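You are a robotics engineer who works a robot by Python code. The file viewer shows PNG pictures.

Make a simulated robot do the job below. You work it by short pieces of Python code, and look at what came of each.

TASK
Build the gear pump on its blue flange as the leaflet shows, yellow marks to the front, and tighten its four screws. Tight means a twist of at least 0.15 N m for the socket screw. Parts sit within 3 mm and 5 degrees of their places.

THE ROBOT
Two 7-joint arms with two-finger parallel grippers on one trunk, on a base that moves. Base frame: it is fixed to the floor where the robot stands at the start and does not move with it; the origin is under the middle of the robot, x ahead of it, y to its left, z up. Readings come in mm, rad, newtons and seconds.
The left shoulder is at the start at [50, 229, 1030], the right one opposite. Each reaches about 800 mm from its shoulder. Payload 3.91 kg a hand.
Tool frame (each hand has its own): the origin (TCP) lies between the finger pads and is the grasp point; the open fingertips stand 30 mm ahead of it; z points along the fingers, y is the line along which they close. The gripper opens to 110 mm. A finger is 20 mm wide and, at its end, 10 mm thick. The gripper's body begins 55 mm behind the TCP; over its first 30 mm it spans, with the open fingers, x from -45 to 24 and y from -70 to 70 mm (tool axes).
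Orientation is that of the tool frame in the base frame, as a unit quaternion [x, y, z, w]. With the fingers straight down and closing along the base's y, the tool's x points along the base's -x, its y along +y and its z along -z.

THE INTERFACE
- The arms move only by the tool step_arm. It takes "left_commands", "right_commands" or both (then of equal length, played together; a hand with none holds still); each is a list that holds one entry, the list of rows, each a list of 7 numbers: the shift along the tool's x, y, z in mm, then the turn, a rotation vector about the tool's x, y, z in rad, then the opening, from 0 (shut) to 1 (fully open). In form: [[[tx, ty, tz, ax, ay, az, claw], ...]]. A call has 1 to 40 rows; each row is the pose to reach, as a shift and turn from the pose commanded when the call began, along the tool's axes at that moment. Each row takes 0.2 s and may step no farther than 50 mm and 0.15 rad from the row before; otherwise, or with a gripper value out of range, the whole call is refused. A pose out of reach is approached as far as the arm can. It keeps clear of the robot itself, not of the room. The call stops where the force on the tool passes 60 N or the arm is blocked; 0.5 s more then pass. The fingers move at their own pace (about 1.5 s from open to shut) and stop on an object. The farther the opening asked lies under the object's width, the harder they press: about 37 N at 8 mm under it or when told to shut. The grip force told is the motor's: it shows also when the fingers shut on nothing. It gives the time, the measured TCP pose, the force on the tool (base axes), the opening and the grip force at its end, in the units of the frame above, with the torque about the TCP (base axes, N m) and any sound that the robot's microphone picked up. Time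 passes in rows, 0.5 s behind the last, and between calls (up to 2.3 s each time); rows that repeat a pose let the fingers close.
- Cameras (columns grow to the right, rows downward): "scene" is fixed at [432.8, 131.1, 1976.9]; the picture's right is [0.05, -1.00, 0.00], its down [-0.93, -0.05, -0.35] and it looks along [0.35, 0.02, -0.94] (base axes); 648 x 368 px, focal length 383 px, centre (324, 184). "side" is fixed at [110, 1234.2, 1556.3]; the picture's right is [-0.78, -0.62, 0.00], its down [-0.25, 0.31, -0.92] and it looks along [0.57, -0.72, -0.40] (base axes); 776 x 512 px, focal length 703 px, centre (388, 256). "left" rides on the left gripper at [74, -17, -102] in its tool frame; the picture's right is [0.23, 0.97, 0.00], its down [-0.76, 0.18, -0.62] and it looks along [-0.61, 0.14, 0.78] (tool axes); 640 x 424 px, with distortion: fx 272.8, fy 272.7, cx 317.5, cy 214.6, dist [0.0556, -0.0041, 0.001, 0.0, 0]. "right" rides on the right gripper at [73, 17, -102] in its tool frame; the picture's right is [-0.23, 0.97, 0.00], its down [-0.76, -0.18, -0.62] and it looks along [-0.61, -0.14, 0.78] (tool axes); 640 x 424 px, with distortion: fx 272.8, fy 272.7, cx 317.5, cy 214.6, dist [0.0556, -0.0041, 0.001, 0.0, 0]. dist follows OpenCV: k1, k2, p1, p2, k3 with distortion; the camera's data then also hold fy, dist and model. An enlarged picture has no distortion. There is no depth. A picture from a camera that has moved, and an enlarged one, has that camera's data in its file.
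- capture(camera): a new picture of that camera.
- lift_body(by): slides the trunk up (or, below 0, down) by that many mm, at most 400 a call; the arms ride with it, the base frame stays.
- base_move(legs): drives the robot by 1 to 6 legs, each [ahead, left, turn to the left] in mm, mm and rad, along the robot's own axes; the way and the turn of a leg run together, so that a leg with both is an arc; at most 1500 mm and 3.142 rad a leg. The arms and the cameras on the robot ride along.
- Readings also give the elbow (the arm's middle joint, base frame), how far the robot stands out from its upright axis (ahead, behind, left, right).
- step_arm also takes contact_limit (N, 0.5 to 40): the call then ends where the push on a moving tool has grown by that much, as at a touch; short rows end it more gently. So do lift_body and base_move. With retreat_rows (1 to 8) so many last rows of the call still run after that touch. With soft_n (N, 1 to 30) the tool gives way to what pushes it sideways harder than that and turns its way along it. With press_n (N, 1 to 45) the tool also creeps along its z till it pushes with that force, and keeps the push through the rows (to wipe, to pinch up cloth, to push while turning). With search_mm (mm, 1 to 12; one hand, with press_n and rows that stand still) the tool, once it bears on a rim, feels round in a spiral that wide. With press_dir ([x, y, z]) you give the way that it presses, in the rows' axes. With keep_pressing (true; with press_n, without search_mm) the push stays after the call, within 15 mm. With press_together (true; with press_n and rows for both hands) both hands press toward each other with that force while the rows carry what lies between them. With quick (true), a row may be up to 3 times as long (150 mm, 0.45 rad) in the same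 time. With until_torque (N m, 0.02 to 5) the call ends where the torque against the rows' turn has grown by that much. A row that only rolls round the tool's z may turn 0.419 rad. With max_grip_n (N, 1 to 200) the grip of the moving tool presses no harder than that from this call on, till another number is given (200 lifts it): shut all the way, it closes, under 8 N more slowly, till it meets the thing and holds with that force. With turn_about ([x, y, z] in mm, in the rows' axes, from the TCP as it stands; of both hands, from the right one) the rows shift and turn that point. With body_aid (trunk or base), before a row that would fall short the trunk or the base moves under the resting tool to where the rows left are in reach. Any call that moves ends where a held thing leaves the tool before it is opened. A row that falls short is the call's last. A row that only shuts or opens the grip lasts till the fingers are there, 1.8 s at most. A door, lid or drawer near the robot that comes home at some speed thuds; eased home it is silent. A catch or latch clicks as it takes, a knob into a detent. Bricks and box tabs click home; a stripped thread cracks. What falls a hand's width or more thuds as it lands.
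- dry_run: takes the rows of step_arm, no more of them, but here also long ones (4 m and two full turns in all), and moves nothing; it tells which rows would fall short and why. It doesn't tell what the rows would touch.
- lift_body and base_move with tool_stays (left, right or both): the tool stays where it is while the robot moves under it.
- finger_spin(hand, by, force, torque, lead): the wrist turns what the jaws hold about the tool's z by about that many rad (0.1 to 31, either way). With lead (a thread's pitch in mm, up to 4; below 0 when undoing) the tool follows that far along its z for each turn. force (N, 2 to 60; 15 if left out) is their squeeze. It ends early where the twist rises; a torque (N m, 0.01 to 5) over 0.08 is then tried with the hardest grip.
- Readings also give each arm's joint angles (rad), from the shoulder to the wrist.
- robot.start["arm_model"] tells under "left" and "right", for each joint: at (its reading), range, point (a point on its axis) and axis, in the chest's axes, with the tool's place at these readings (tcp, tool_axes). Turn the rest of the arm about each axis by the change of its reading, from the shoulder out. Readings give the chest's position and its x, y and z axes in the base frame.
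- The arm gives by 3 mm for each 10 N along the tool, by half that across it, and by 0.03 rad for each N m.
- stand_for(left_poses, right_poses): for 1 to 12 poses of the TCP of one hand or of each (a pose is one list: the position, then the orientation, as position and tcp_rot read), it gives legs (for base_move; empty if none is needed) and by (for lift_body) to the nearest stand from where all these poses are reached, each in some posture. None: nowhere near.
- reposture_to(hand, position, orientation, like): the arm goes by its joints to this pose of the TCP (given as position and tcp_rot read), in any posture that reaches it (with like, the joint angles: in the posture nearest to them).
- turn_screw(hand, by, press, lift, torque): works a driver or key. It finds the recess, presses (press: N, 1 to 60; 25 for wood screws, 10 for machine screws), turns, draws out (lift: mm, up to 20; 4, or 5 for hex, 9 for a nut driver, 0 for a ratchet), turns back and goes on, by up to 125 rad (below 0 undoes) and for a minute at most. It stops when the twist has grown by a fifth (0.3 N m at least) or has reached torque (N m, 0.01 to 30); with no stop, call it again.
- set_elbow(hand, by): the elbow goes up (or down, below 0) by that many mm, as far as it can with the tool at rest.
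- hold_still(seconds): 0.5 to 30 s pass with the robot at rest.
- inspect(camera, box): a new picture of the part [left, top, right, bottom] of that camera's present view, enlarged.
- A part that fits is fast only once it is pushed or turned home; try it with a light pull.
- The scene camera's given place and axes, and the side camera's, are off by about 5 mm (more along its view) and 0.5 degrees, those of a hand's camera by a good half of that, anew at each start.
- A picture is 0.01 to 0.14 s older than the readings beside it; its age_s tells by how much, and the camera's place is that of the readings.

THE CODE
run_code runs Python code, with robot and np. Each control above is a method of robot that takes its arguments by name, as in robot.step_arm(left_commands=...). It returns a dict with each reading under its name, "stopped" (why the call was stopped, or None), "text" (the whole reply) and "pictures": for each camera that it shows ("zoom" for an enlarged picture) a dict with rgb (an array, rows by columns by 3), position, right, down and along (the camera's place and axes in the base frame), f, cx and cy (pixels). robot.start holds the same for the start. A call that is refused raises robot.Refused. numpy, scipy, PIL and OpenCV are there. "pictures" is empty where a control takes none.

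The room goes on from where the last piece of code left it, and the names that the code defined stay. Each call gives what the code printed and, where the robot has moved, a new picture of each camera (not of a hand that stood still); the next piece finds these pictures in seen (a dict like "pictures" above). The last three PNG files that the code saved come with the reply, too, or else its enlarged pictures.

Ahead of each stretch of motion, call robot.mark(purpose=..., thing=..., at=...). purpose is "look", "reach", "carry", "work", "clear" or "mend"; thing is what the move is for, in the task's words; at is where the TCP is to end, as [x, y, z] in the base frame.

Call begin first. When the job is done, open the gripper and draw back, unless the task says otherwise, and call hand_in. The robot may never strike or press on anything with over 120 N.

Request:
begin()

```text
The code runs in /workdir/runs/start0.
t: 0.0
left_position: [506.9, 277.8, 1151.6]
left_tcp_rot: [-0.001, 1.0, 0.0, 0.0]
left_wrist_force: [0.0, 0.5, 0.1]
left_ft_torque: [0.0, -0.01, -0.03]
left_gripper_width: 109.9
left_finger_force: 0.0
left_joint angles: [2.292, 0.564, -1.831, 0.998, -1.126, 2.011, -2.686]
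left_elbow: [256.2, 378.7, 1206.3]
right_position: [490.8, -245.9, 1103.9]
right_tcp_rot: [0.0, 1.0, -0.001, 0.001]
right_wrist_force: [0.4, 0.3, -0.1]
right_ft_torque: [0.03, 0.0, -0.03]
right_gripper_width: 110.0
right_finger_force: 0.1
right_joint angles: [2.103, 0.66, -1.559, 1.272, -1.244, 2.011, -2.45]
right_elbow: [270.3, -403.4, 1159.2]
trunk travel left (down, up): [-250.0, 253.0]
robot x, y, heading: [-1.3, 1.3, 0.004]
stands out: [553.0, 295.0, 444.0, 465.0]
chest position: [0.2, 0.4, 1030.3]
chest axes: [[1.0, 0.0, 0.0], [0.0, 1.0, 0.0], [0.0, 0.0, 1.0]]
at 0 s; pictures: scene, right, left, side
```

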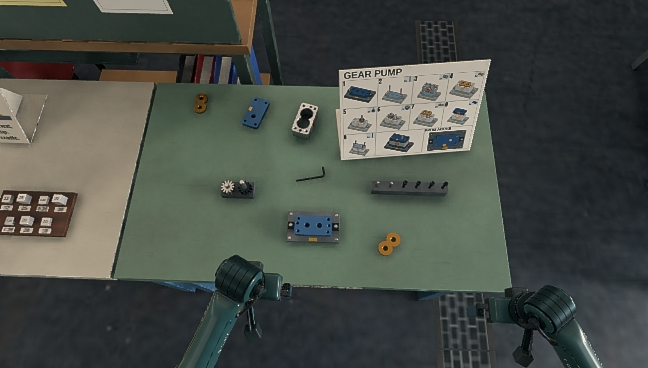

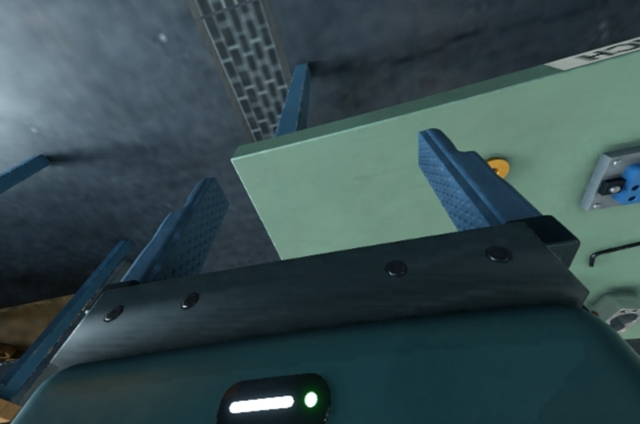

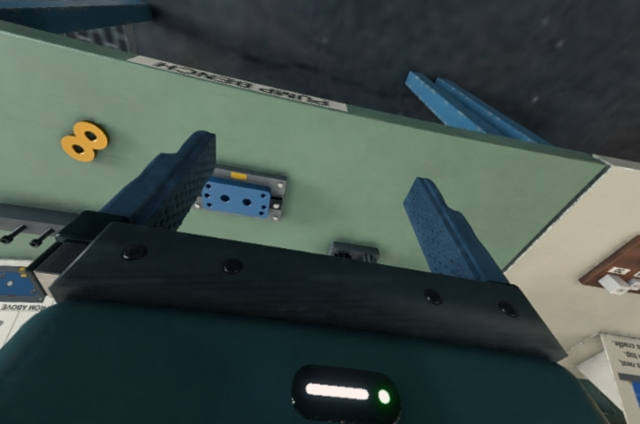

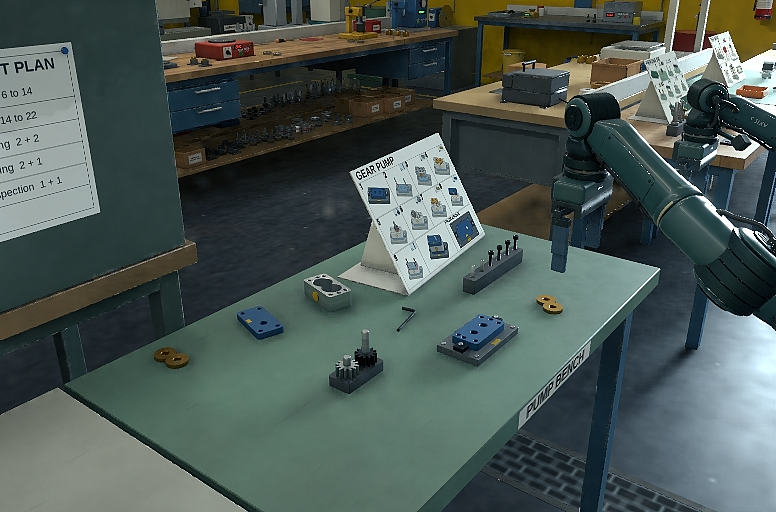

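```python
from PIL import Image
import cv2
def save(p,name):
    Image.fromarray(p['rgb']).save(name)
r=robot.inspect(camera='scene',box=[330,55,495,165]); save(r['pictures']['zoom'],'leaf.png'); print(r['text'])
print(r['pictures']['zoom']['rgb'].shape)
r=robot.inspect(camera='side',box=[340,125,495,300]); save(r['pictures']['zoom'],'leaf2.png')
print(robot.start.keys())
print(robot.start['arm_model'])
```

```text
3.35 times; it has an f, cx and cy of its own
(368, 648, 3)
dict_keys(['stopped', 'text', 't', 'left_position', 'left_tcp_rot', 'left_wrist_force', 'left_ft_torque', 'left_gripper_width', 'left_finger_force', 'left_joint angles', 'left_elbow', 'right_position', 'right_tcp_rot', 'right_wrist_force', 'right_ft_torque', 'right_gripper_width', 'right_finger_force', 'right_joint angles', 'right_elbow', 'trunk travel left (down, up)', 'robot x, y, heading', 'stands out', 'chest position', 'chest axes', 'pictures', 'arm_model'])
{'left': {'at': [2.29092, 0.56322, -1.83137, 0.99815, -1.12626, 2.00992, -2.68606], 'range': [[-1.15192, 2.96706], [-0.40143, 2.56563], [-2.56563, 2.56563], [0.03491, 2.51327], [-2.86234, 2.86234], [-2.00713, 2.00713], [-3.00197, 3.00197]], 'point': [[50.0, 164.6, 0.0], [50.0, 229.0, 0.0], [109.1, 278.7, 51.9], [258.2, 378.2, 175.8], [340.9, 357.9, 224.4], [506.8, 276.8, 311.2], [506.8, 276.8, 256.2]], 'axis': [[0.0, -1.0, 0.0], [-0.6595, 0.0, 0.7517], [-0.6356, -0.534, -0.5576], [0.5338, 0.2179, -0.8171], [-0.8132, 0.3974, -0.4253], [0.439, 0.8985, 0.0], [-0.0001, 0.0001, 1.0]], 'slides': [False, False, False, False, False, False, False], 'tcp': [506.8, 276.8, 121.2], 'tool_axes': [[-1.0, -0.001, -0.0001], [-0.001, 1.0, -0.0001], [0.0001, -0.0001, -1.0]]}, 'right': {'at': [2.1026, 0.65939, -1.55823, 1.27269, -1.24512, 2.00992, -2.45079], 'range':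 [[-1.15192, 2.96706], [-0.40143, 2.56563], [-2.56563, 2.56563], [0.03491, 2.51327], [-2.86234, 2.86234], [-2.00713, 2.00713], [-3.00197, 3.00197]], 'point': [[50.0, -164.6, 0.0], [50.0, -229.0, 0.0], [113.4, -286.0, 37.3], [271.6, -403.1, 130.7], [348.6, -364.2, 177.3], [491.2, -246.8, 264.0], [491.1, -246.8, 209.0]], 'axis': [[0.0, -1.0, 0.0], [0.5071, 0.0, -0.8619], [0.6812, -0.6126, 0.4008], [-0.5137, -0.01, 0.8579], [0.6986, 0.5755, 0.4251], [-0.6362, 0.7716, 0.0009], [-0.0007, 0.0007, -1.0]], 'slides': [False, False, False, False, False, False, False], 'tcp': [491.0, -246.7, 74.0], 'tool_axes': [[-1.0, 0.0012, 0.0007], [0.0012, 1.0, 0.0007], [-0.0007, 0.0007, -1.0]]}}
at 0 s; pictures: leaf.png, leaf2.png
```

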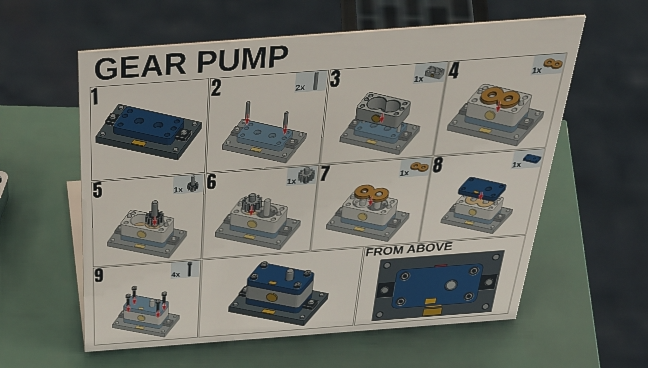

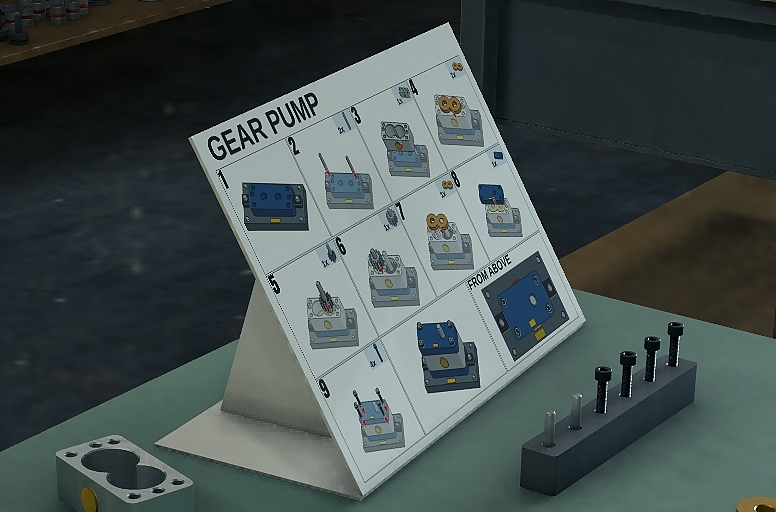

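```python
def zoom(cam,box,name=None,scale=1):
    r=robot.inspect(camera=cam,box=box); p=r['pictures']['zoom']
    if name:
        im=Image.fromarray(p['rgb'])
        if scale!=1: im=im.resize((int(im.width*scale),int(im.height*scale)),Image.BICUBIC)
        im.save(name)
    return p
a=zoom('scene',[338,72,418,117],'a.png',2)
b=zoom('scene',[408,64,488,112],'b.png',2)
c=zoom('scene',[338,104,418,149],'c.png',2)
```

```text
at 0 s; pictures: a.png, b.png, c.png
```

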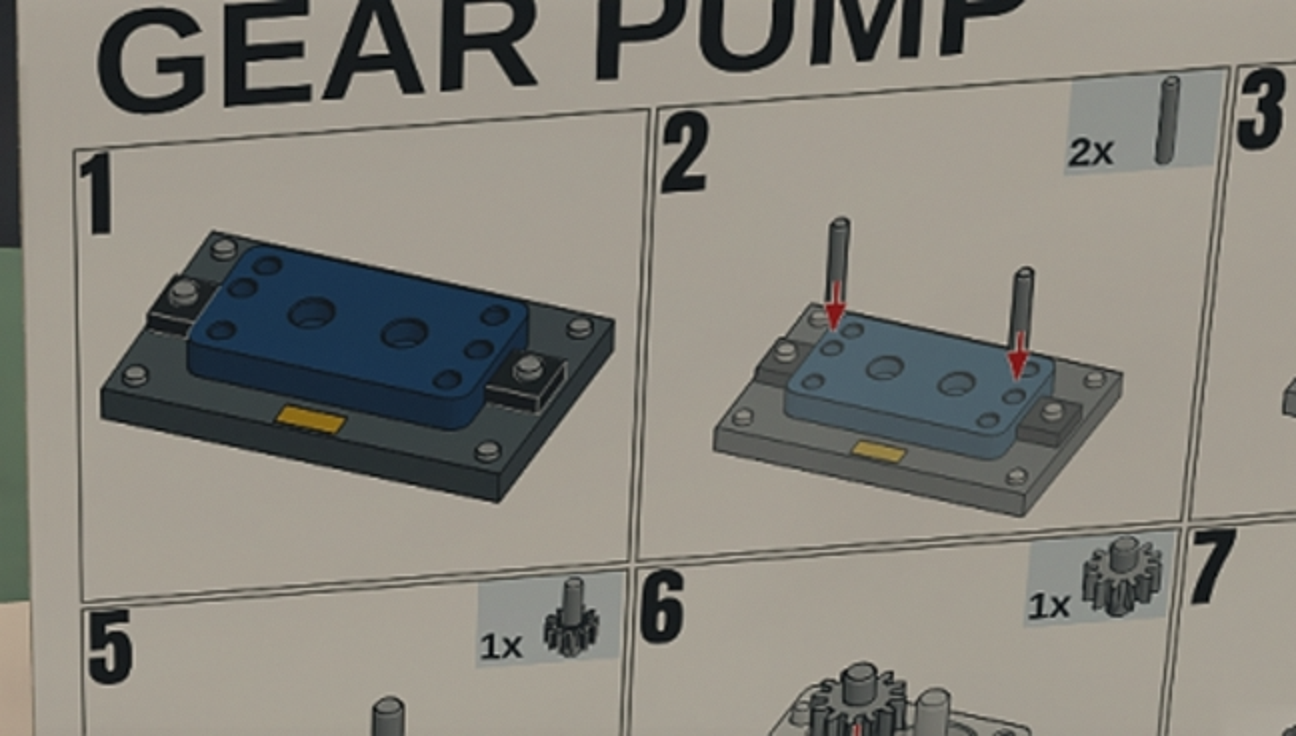

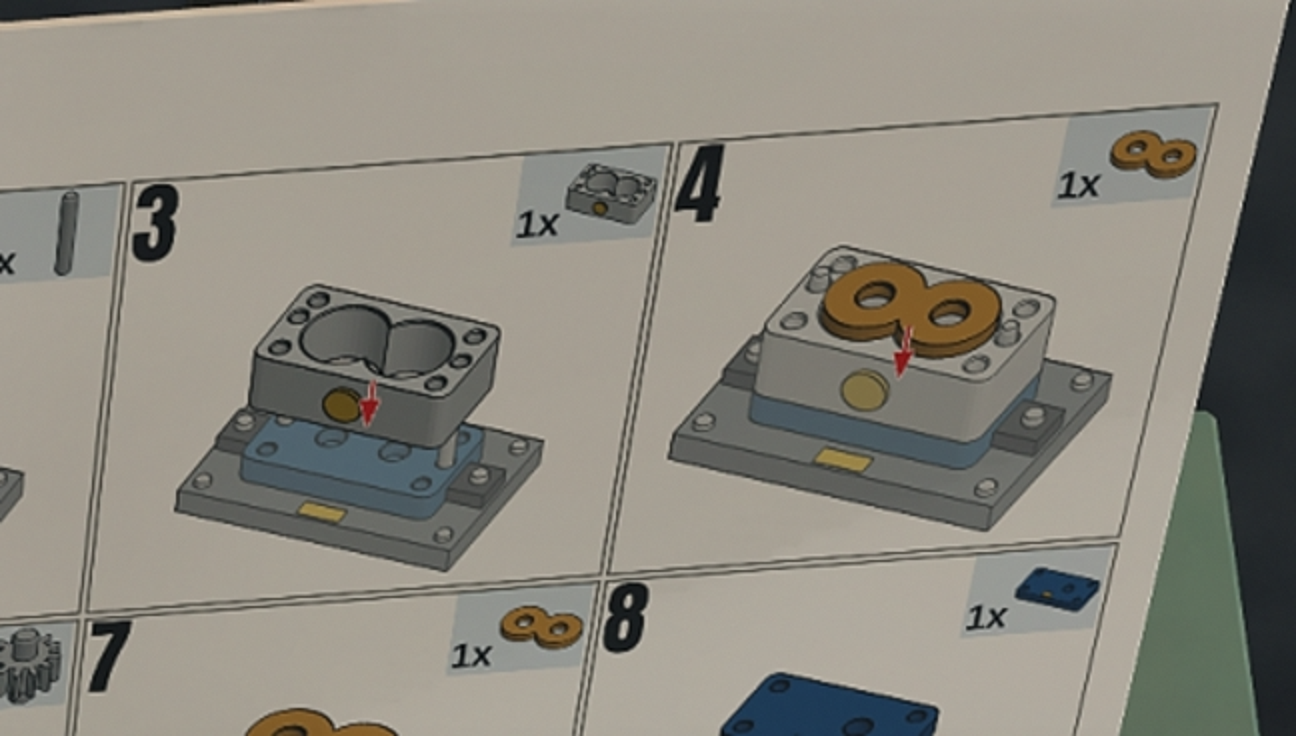

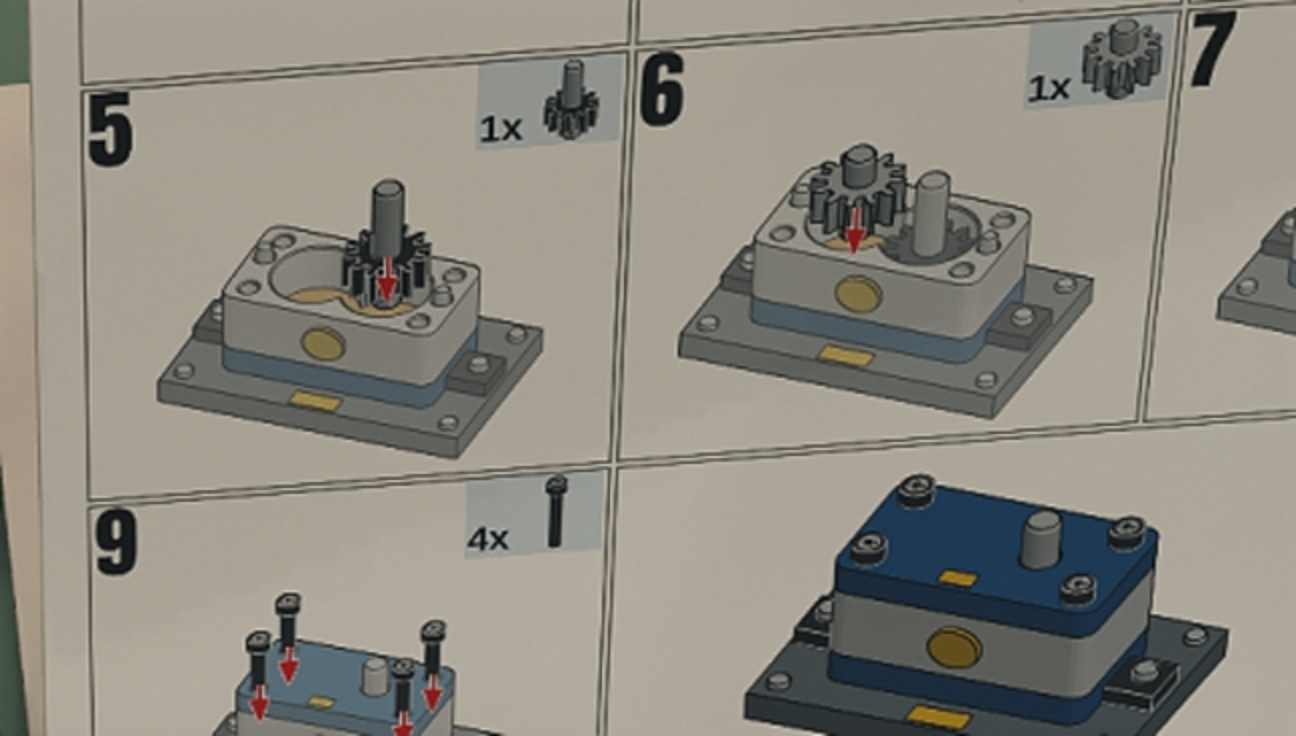

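```python
a=zoom('scene',[403,97,483,142],'a.png',2)
b=zoom('scene',[338,118,418,163],'b.png',2)
c=zoom('scene',[400,118,480,163],'c.png',2)
```

```text
at 0 s; pictures: a.png, b.png, c.png
```

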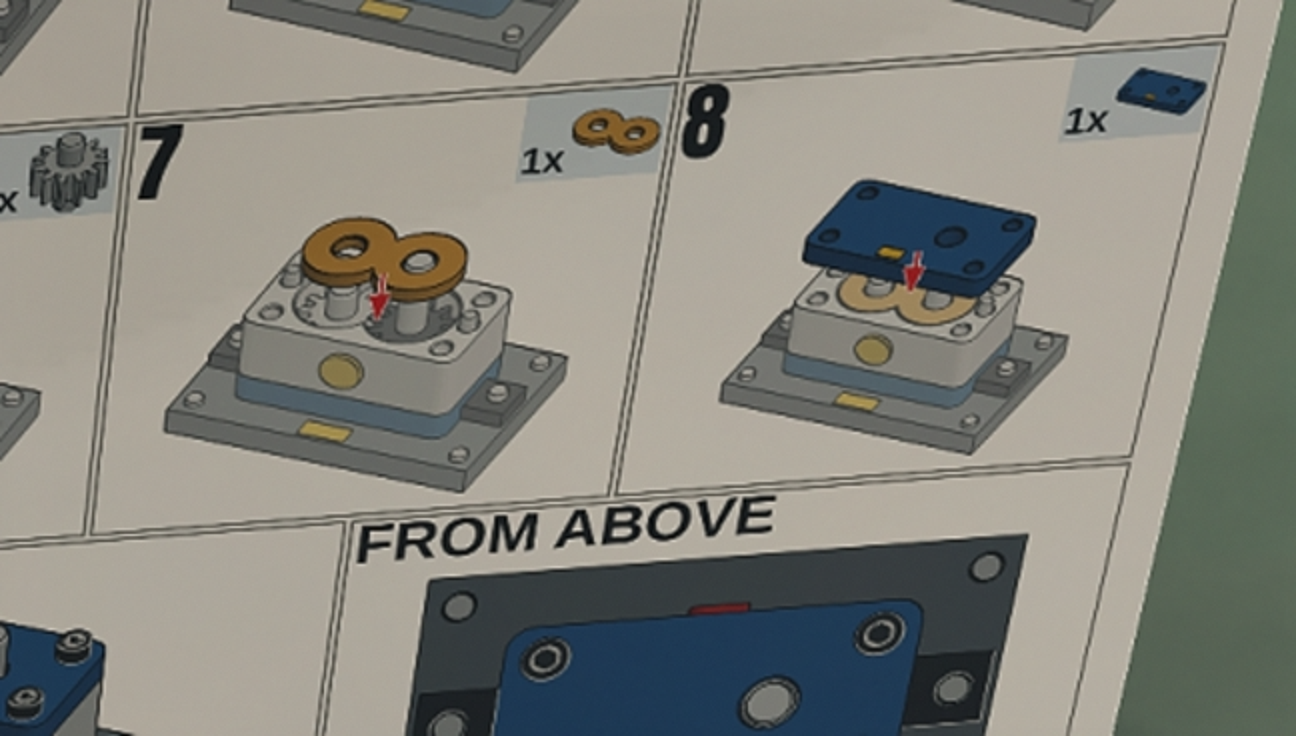

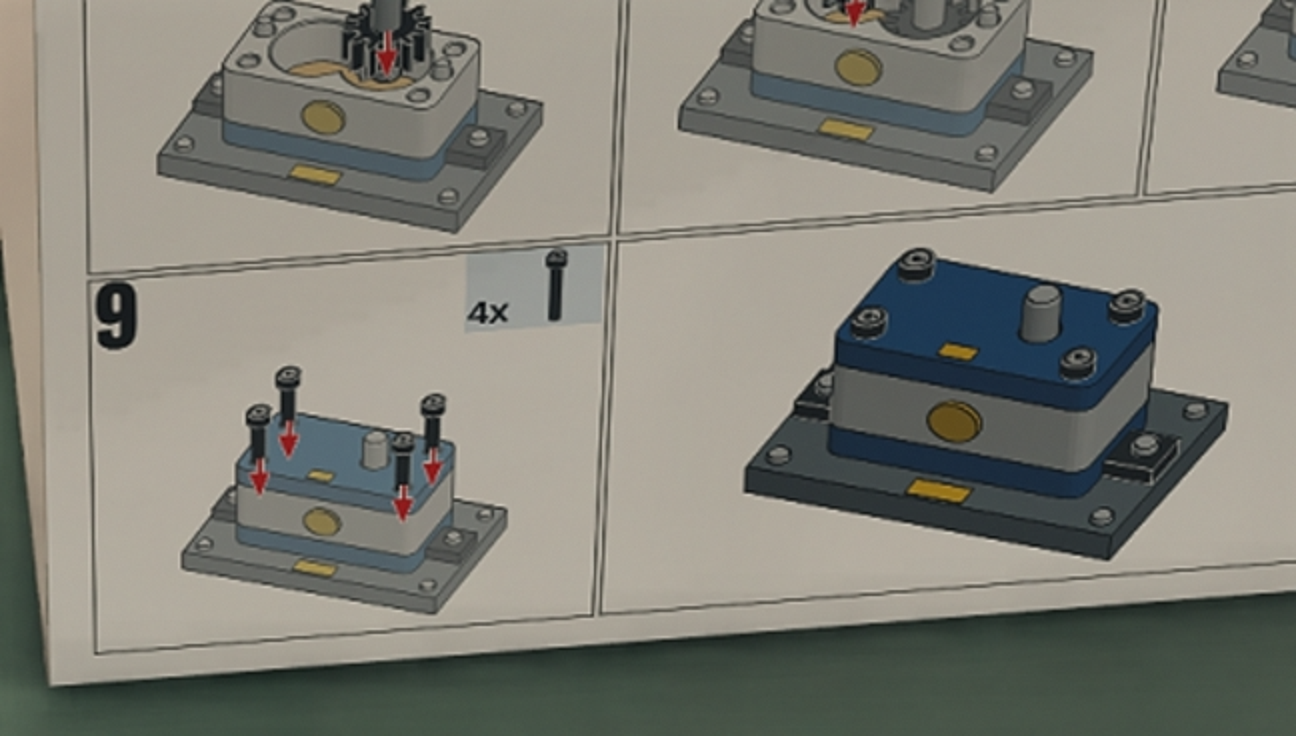

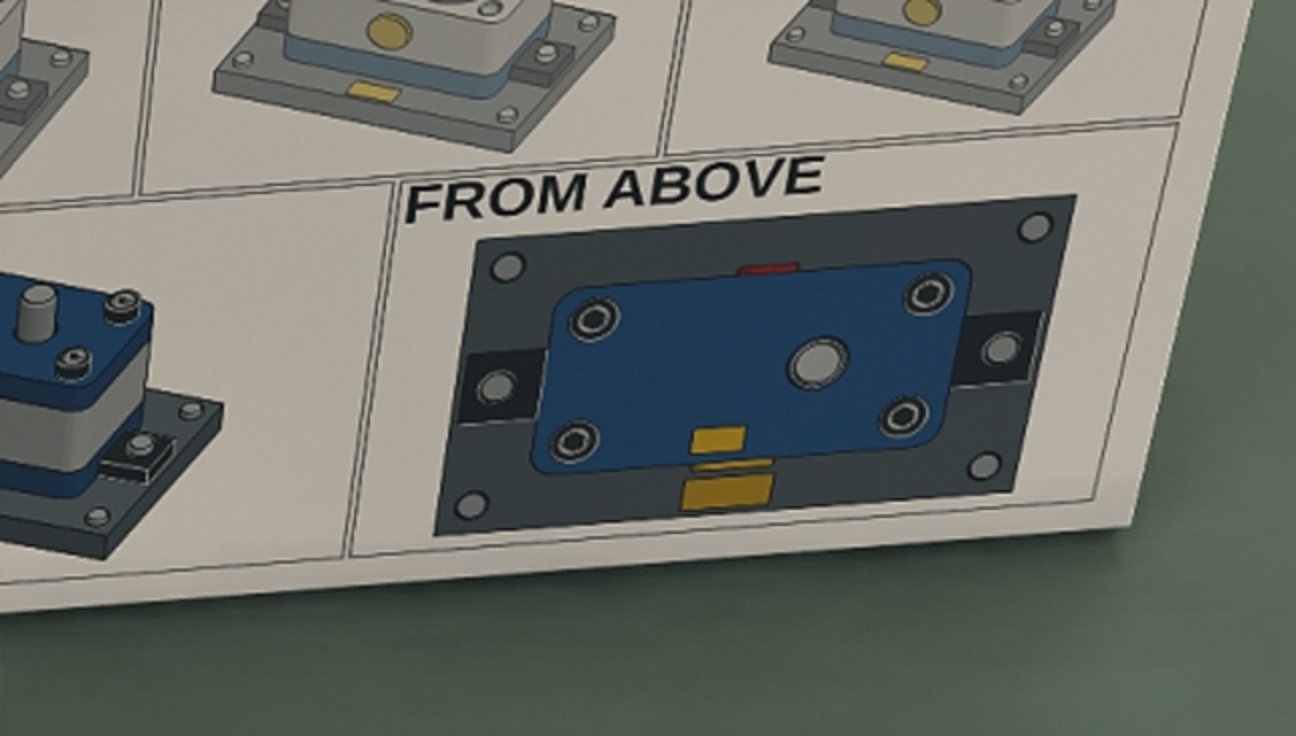

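```python
Z={}
Z['fl']=zoom('scene',[270,196,370,253],'a.png',2)
Z['rack']=zoom('scene',[358,160,462,219],'b.png',2)
Z['hous']=zoom('scene',[235,88,335,145],'c.png',2)
for k,p in Z.items(): print(k,{a:b for a,b in p.items() if a!='rgb'})
```

```text
fl {'position': array([ 432.8,  131.1, 1976.9]), 'right': array([ 0.054 , -0.9985,  0.    ]), 'down': array([-0.934 , -0.0505, -0.3537]), 'along': array([ 0.3532,  0.0191, -0.9354]), 'f': 2470.2, 'cx': 349.8, 'cy': -77.5, 'age_s': 0.096}
rack {'position': array([ 432.8,  131.1, 1976.9]), 'right': array([ 0.054 , -0.9985,  0.    ]), 'down': array([-0.934 , -0.0505, -0.3537]), 'along': array([ 0.3532,  0.0191, -0.9354]), 'f': 2384.0, 'cx': -211.8, 'cy': 149.7, 'age_s': 0.096}
hous {'position': array([ 432.8,  131.1, 1976.9]), 'right': array([ 0.054 , -0.9985,  0.    ]), 'down': array([-0.934 , -0.0505, -0.3537]), 'along': array([ 0.3532,  0.0191, -0.9354]), 'f': 2470.2, 'cx': 575.8, 'cy': 619.8, 'age_s': 0.096}
at 0 s; pictures: a.png, b.png, c.png
```

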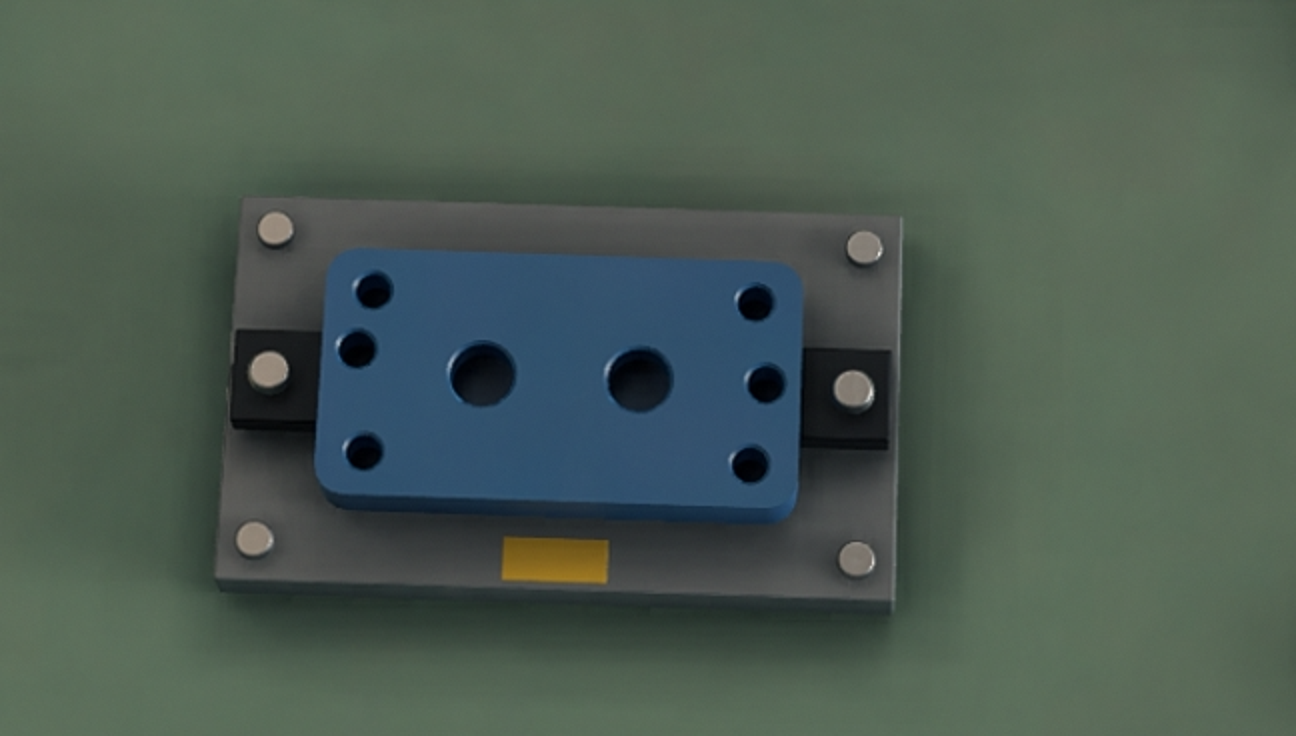

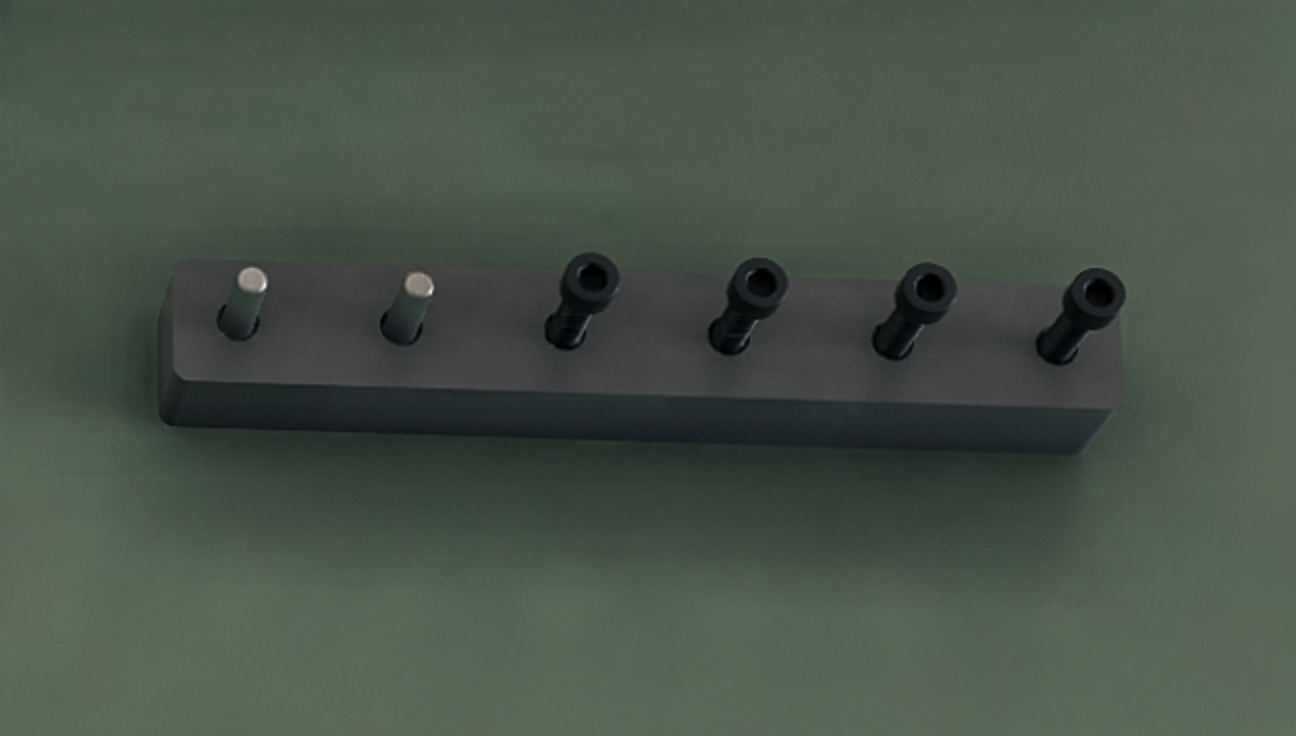

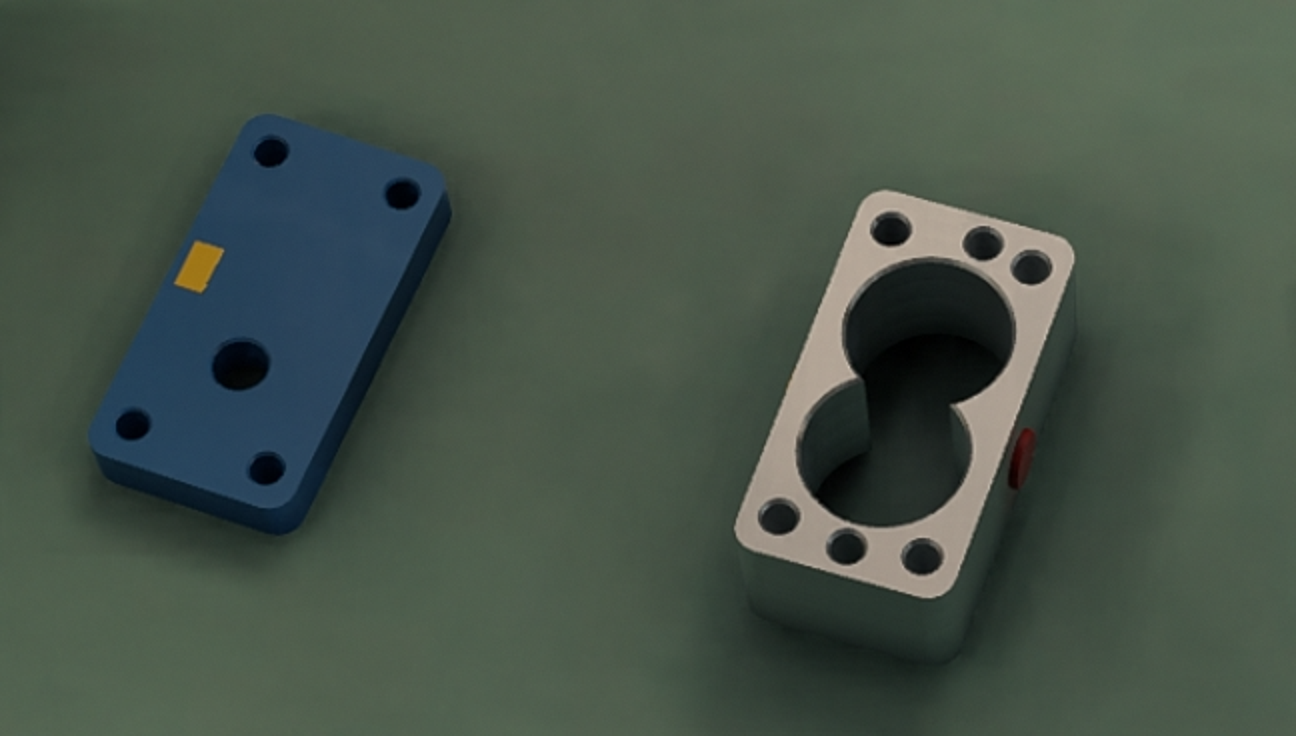

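```python
Z['gear']=zoom('scene',[212,152,332,220],'a.png',2)
Z['b1']=zoom('scene',[340,215,440,272],'b.png',2)
Z['b2']=zoom('scene',[180,80,280,137],'c.png',2)
```

```text
at 0 s; pictures: a.png, b.png, c.png
```

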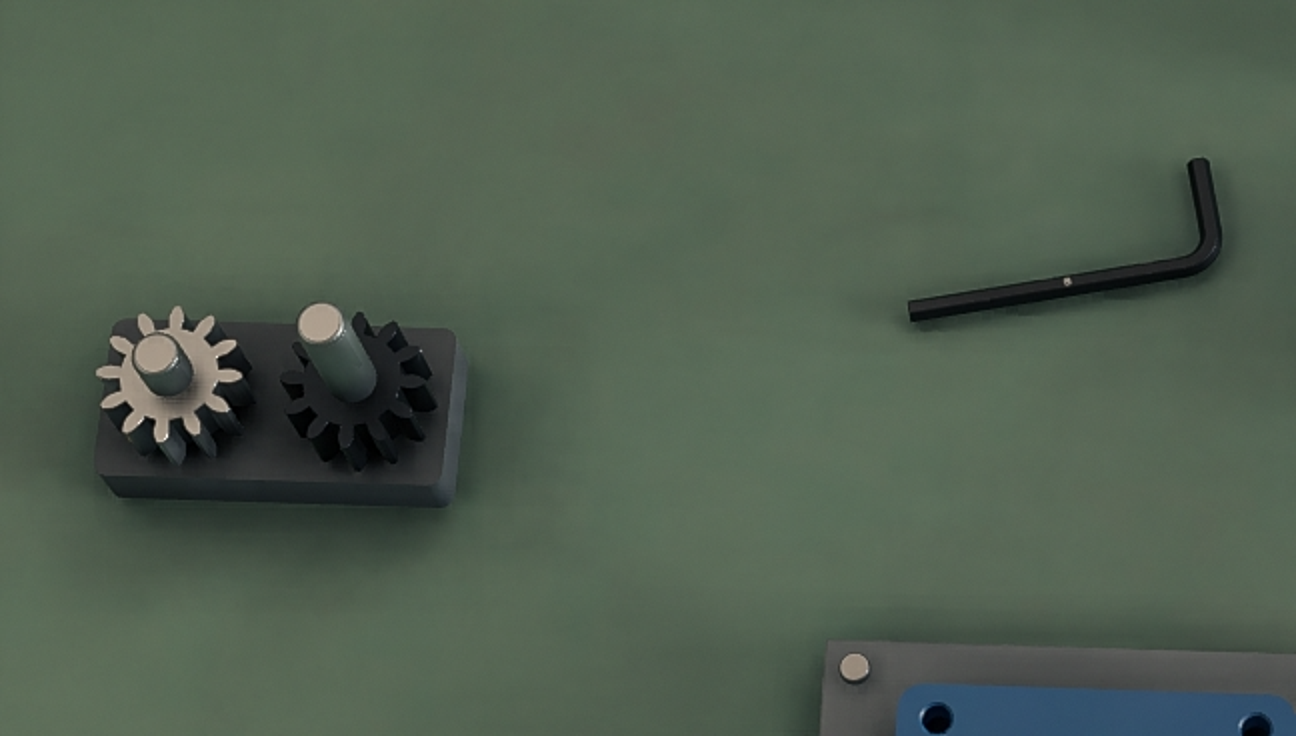

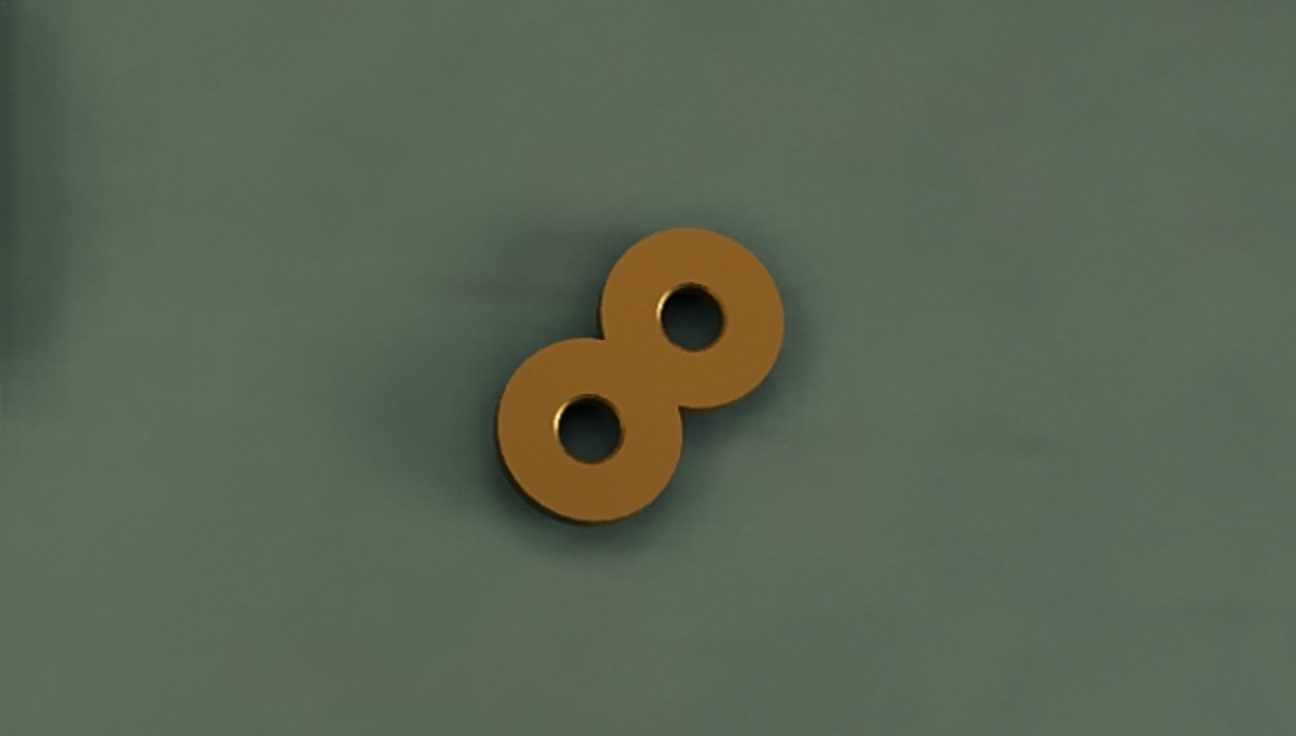

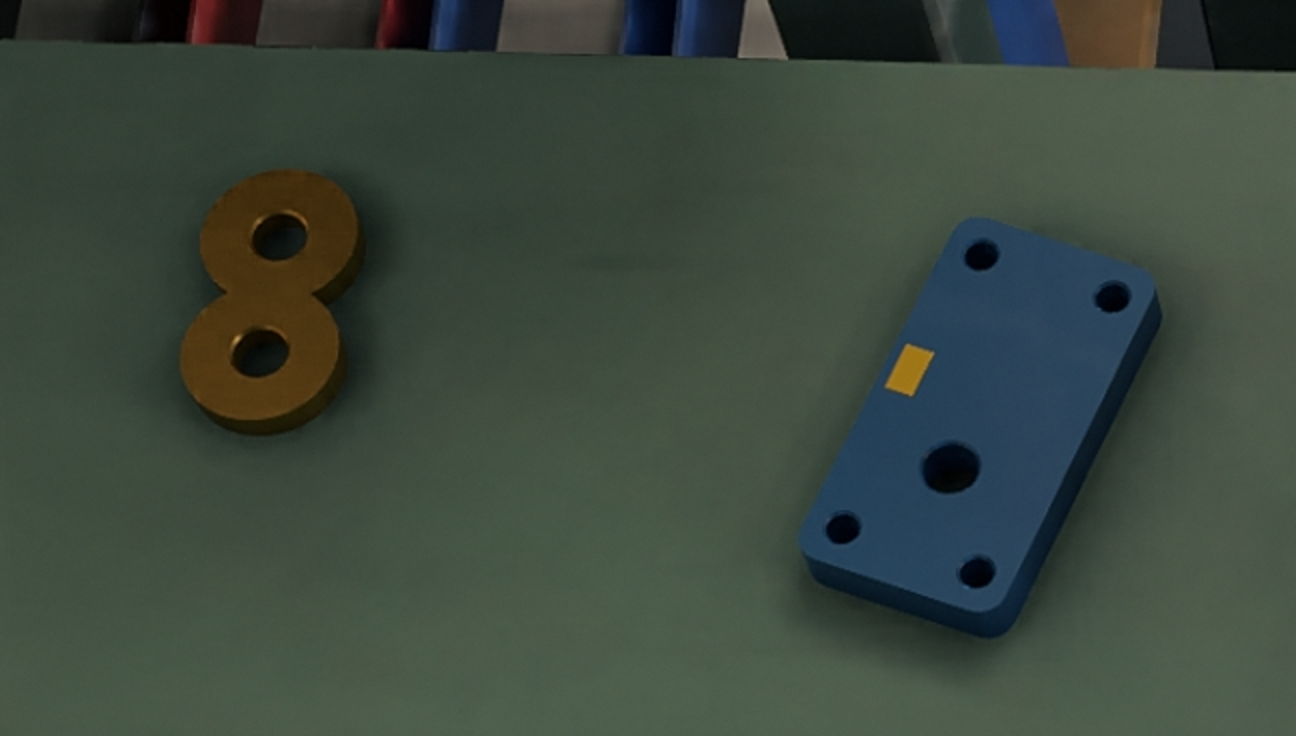

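```python
S={}
S['fl']=zoom('side',[420,290,550,376],'a.png',1.6)
S['rack']=zoom('side',[440,222,570,318],'b.png',1.6)
S['gear']=zoom('side',[305,300,445,400],'c.png',1.6)
for k,p in S.items(): print(k,{a:b for a,b in p.items() if a!='rgb'})
```

```text
fl {'position': array([ 110. , 1234.2, 1556.3]), 'right': array([-0.7817, -0.6237,  0.    ]), 'down': array([-0.2482,  0.3111, -0.9174]), 'along': array([ 0.5722, -0.7171, -0.398 ]), 'f': 4187.4, 'cx': -189.5, 'cy': -202.4, 'age_s': 0.074}
rack {'position': array([ 110. , 1234.2, 1556.3]), 'right': array([-0.7817, -0.6237,  0.    ]), 'down': array([-0.2482,  0.3111, -0.9174]), 'along': array([ 0.5722, -0.7171, -0.398 ]), 'f': 3751.2, 'cx': -236.0, 'cy': 181.3, 'age_s': 0.074}
gear {'position': array([ 110. , 1234.2, 1556.3]), 'right': array([-0.7817, -0.6237,  0.    ]), 'down': array([-0.2482,  0.3111, -0.9174]), 'along': array([ 0.5722, -0.7171, -0.398 ]), 'f': 3601.2, 'cx': 454.6, 'cy': -225.3, 'age_s': 0.074}
at 0 s; pictures: a.png, b.png, c.png
```

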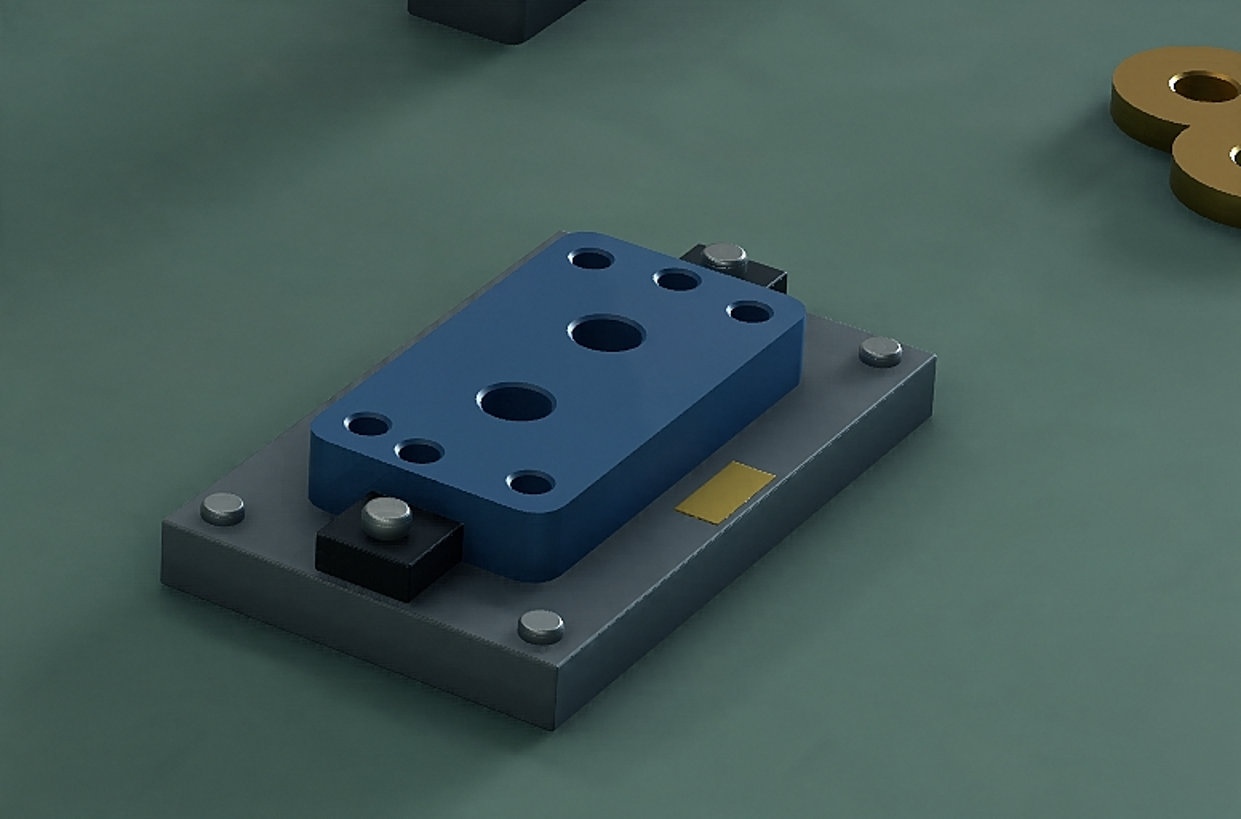

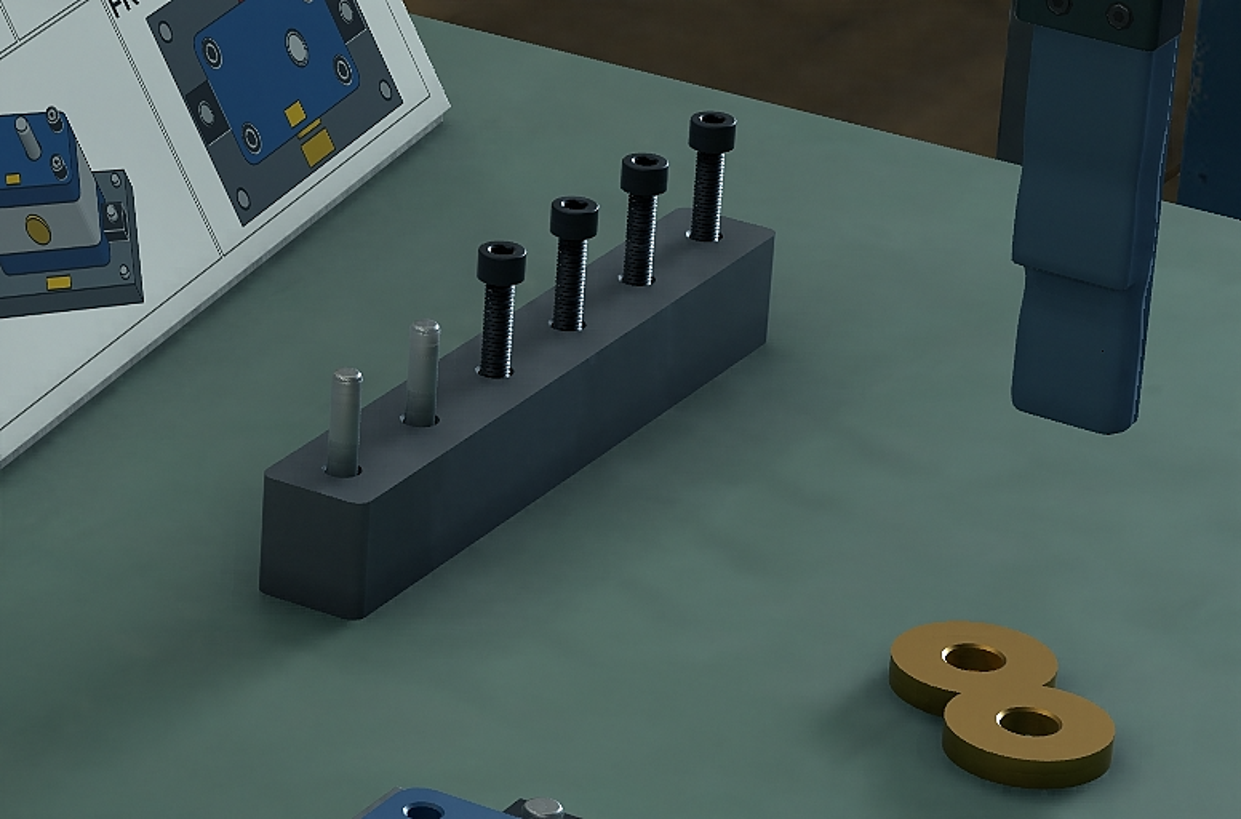

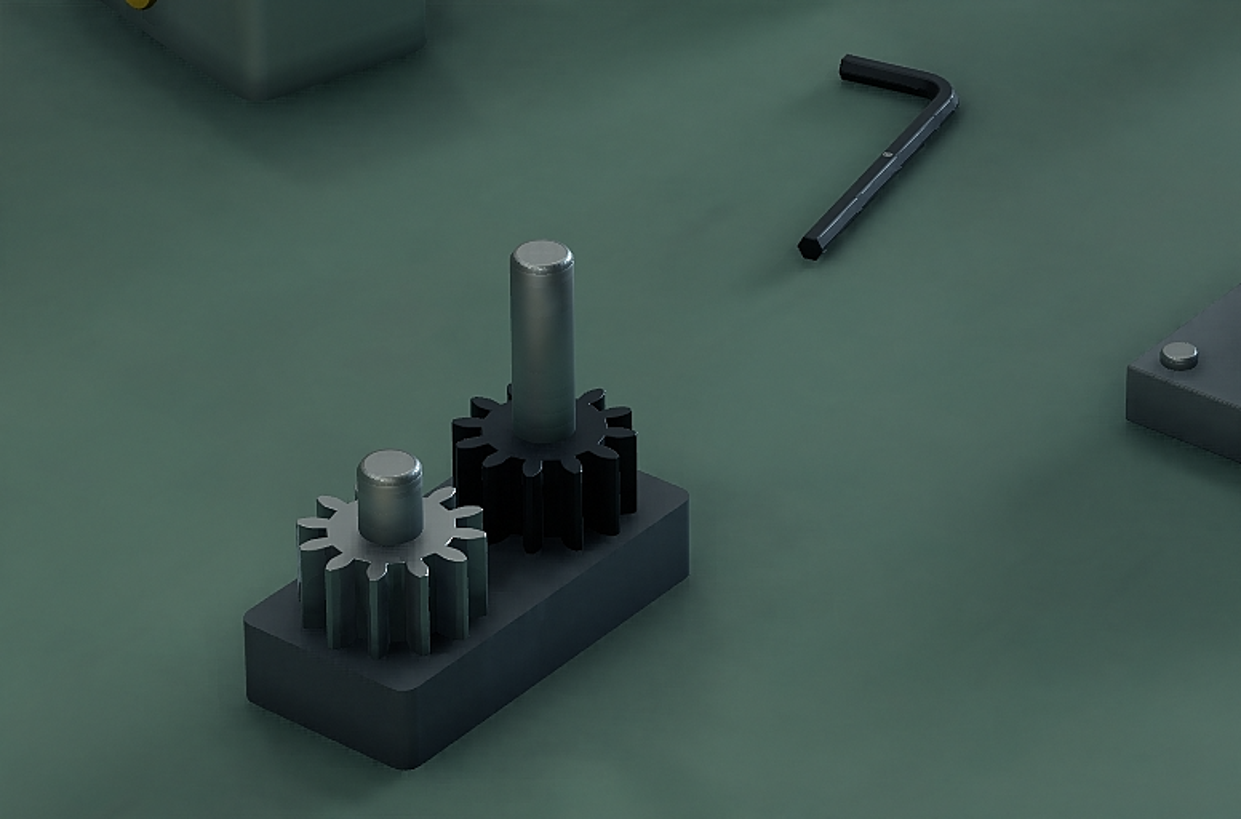

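```python
S['hous']=zoom('side',[228,262,358,348],'a.png',1.6)
S['b2']=zoom('side',[140,300,290,399],'b.png',1.6)
Z['sign']=zoom('scene',[0,85,130,240],'c.png',2)
```

```text
at 0 s; pictures: a.png, b.png, c.png
```

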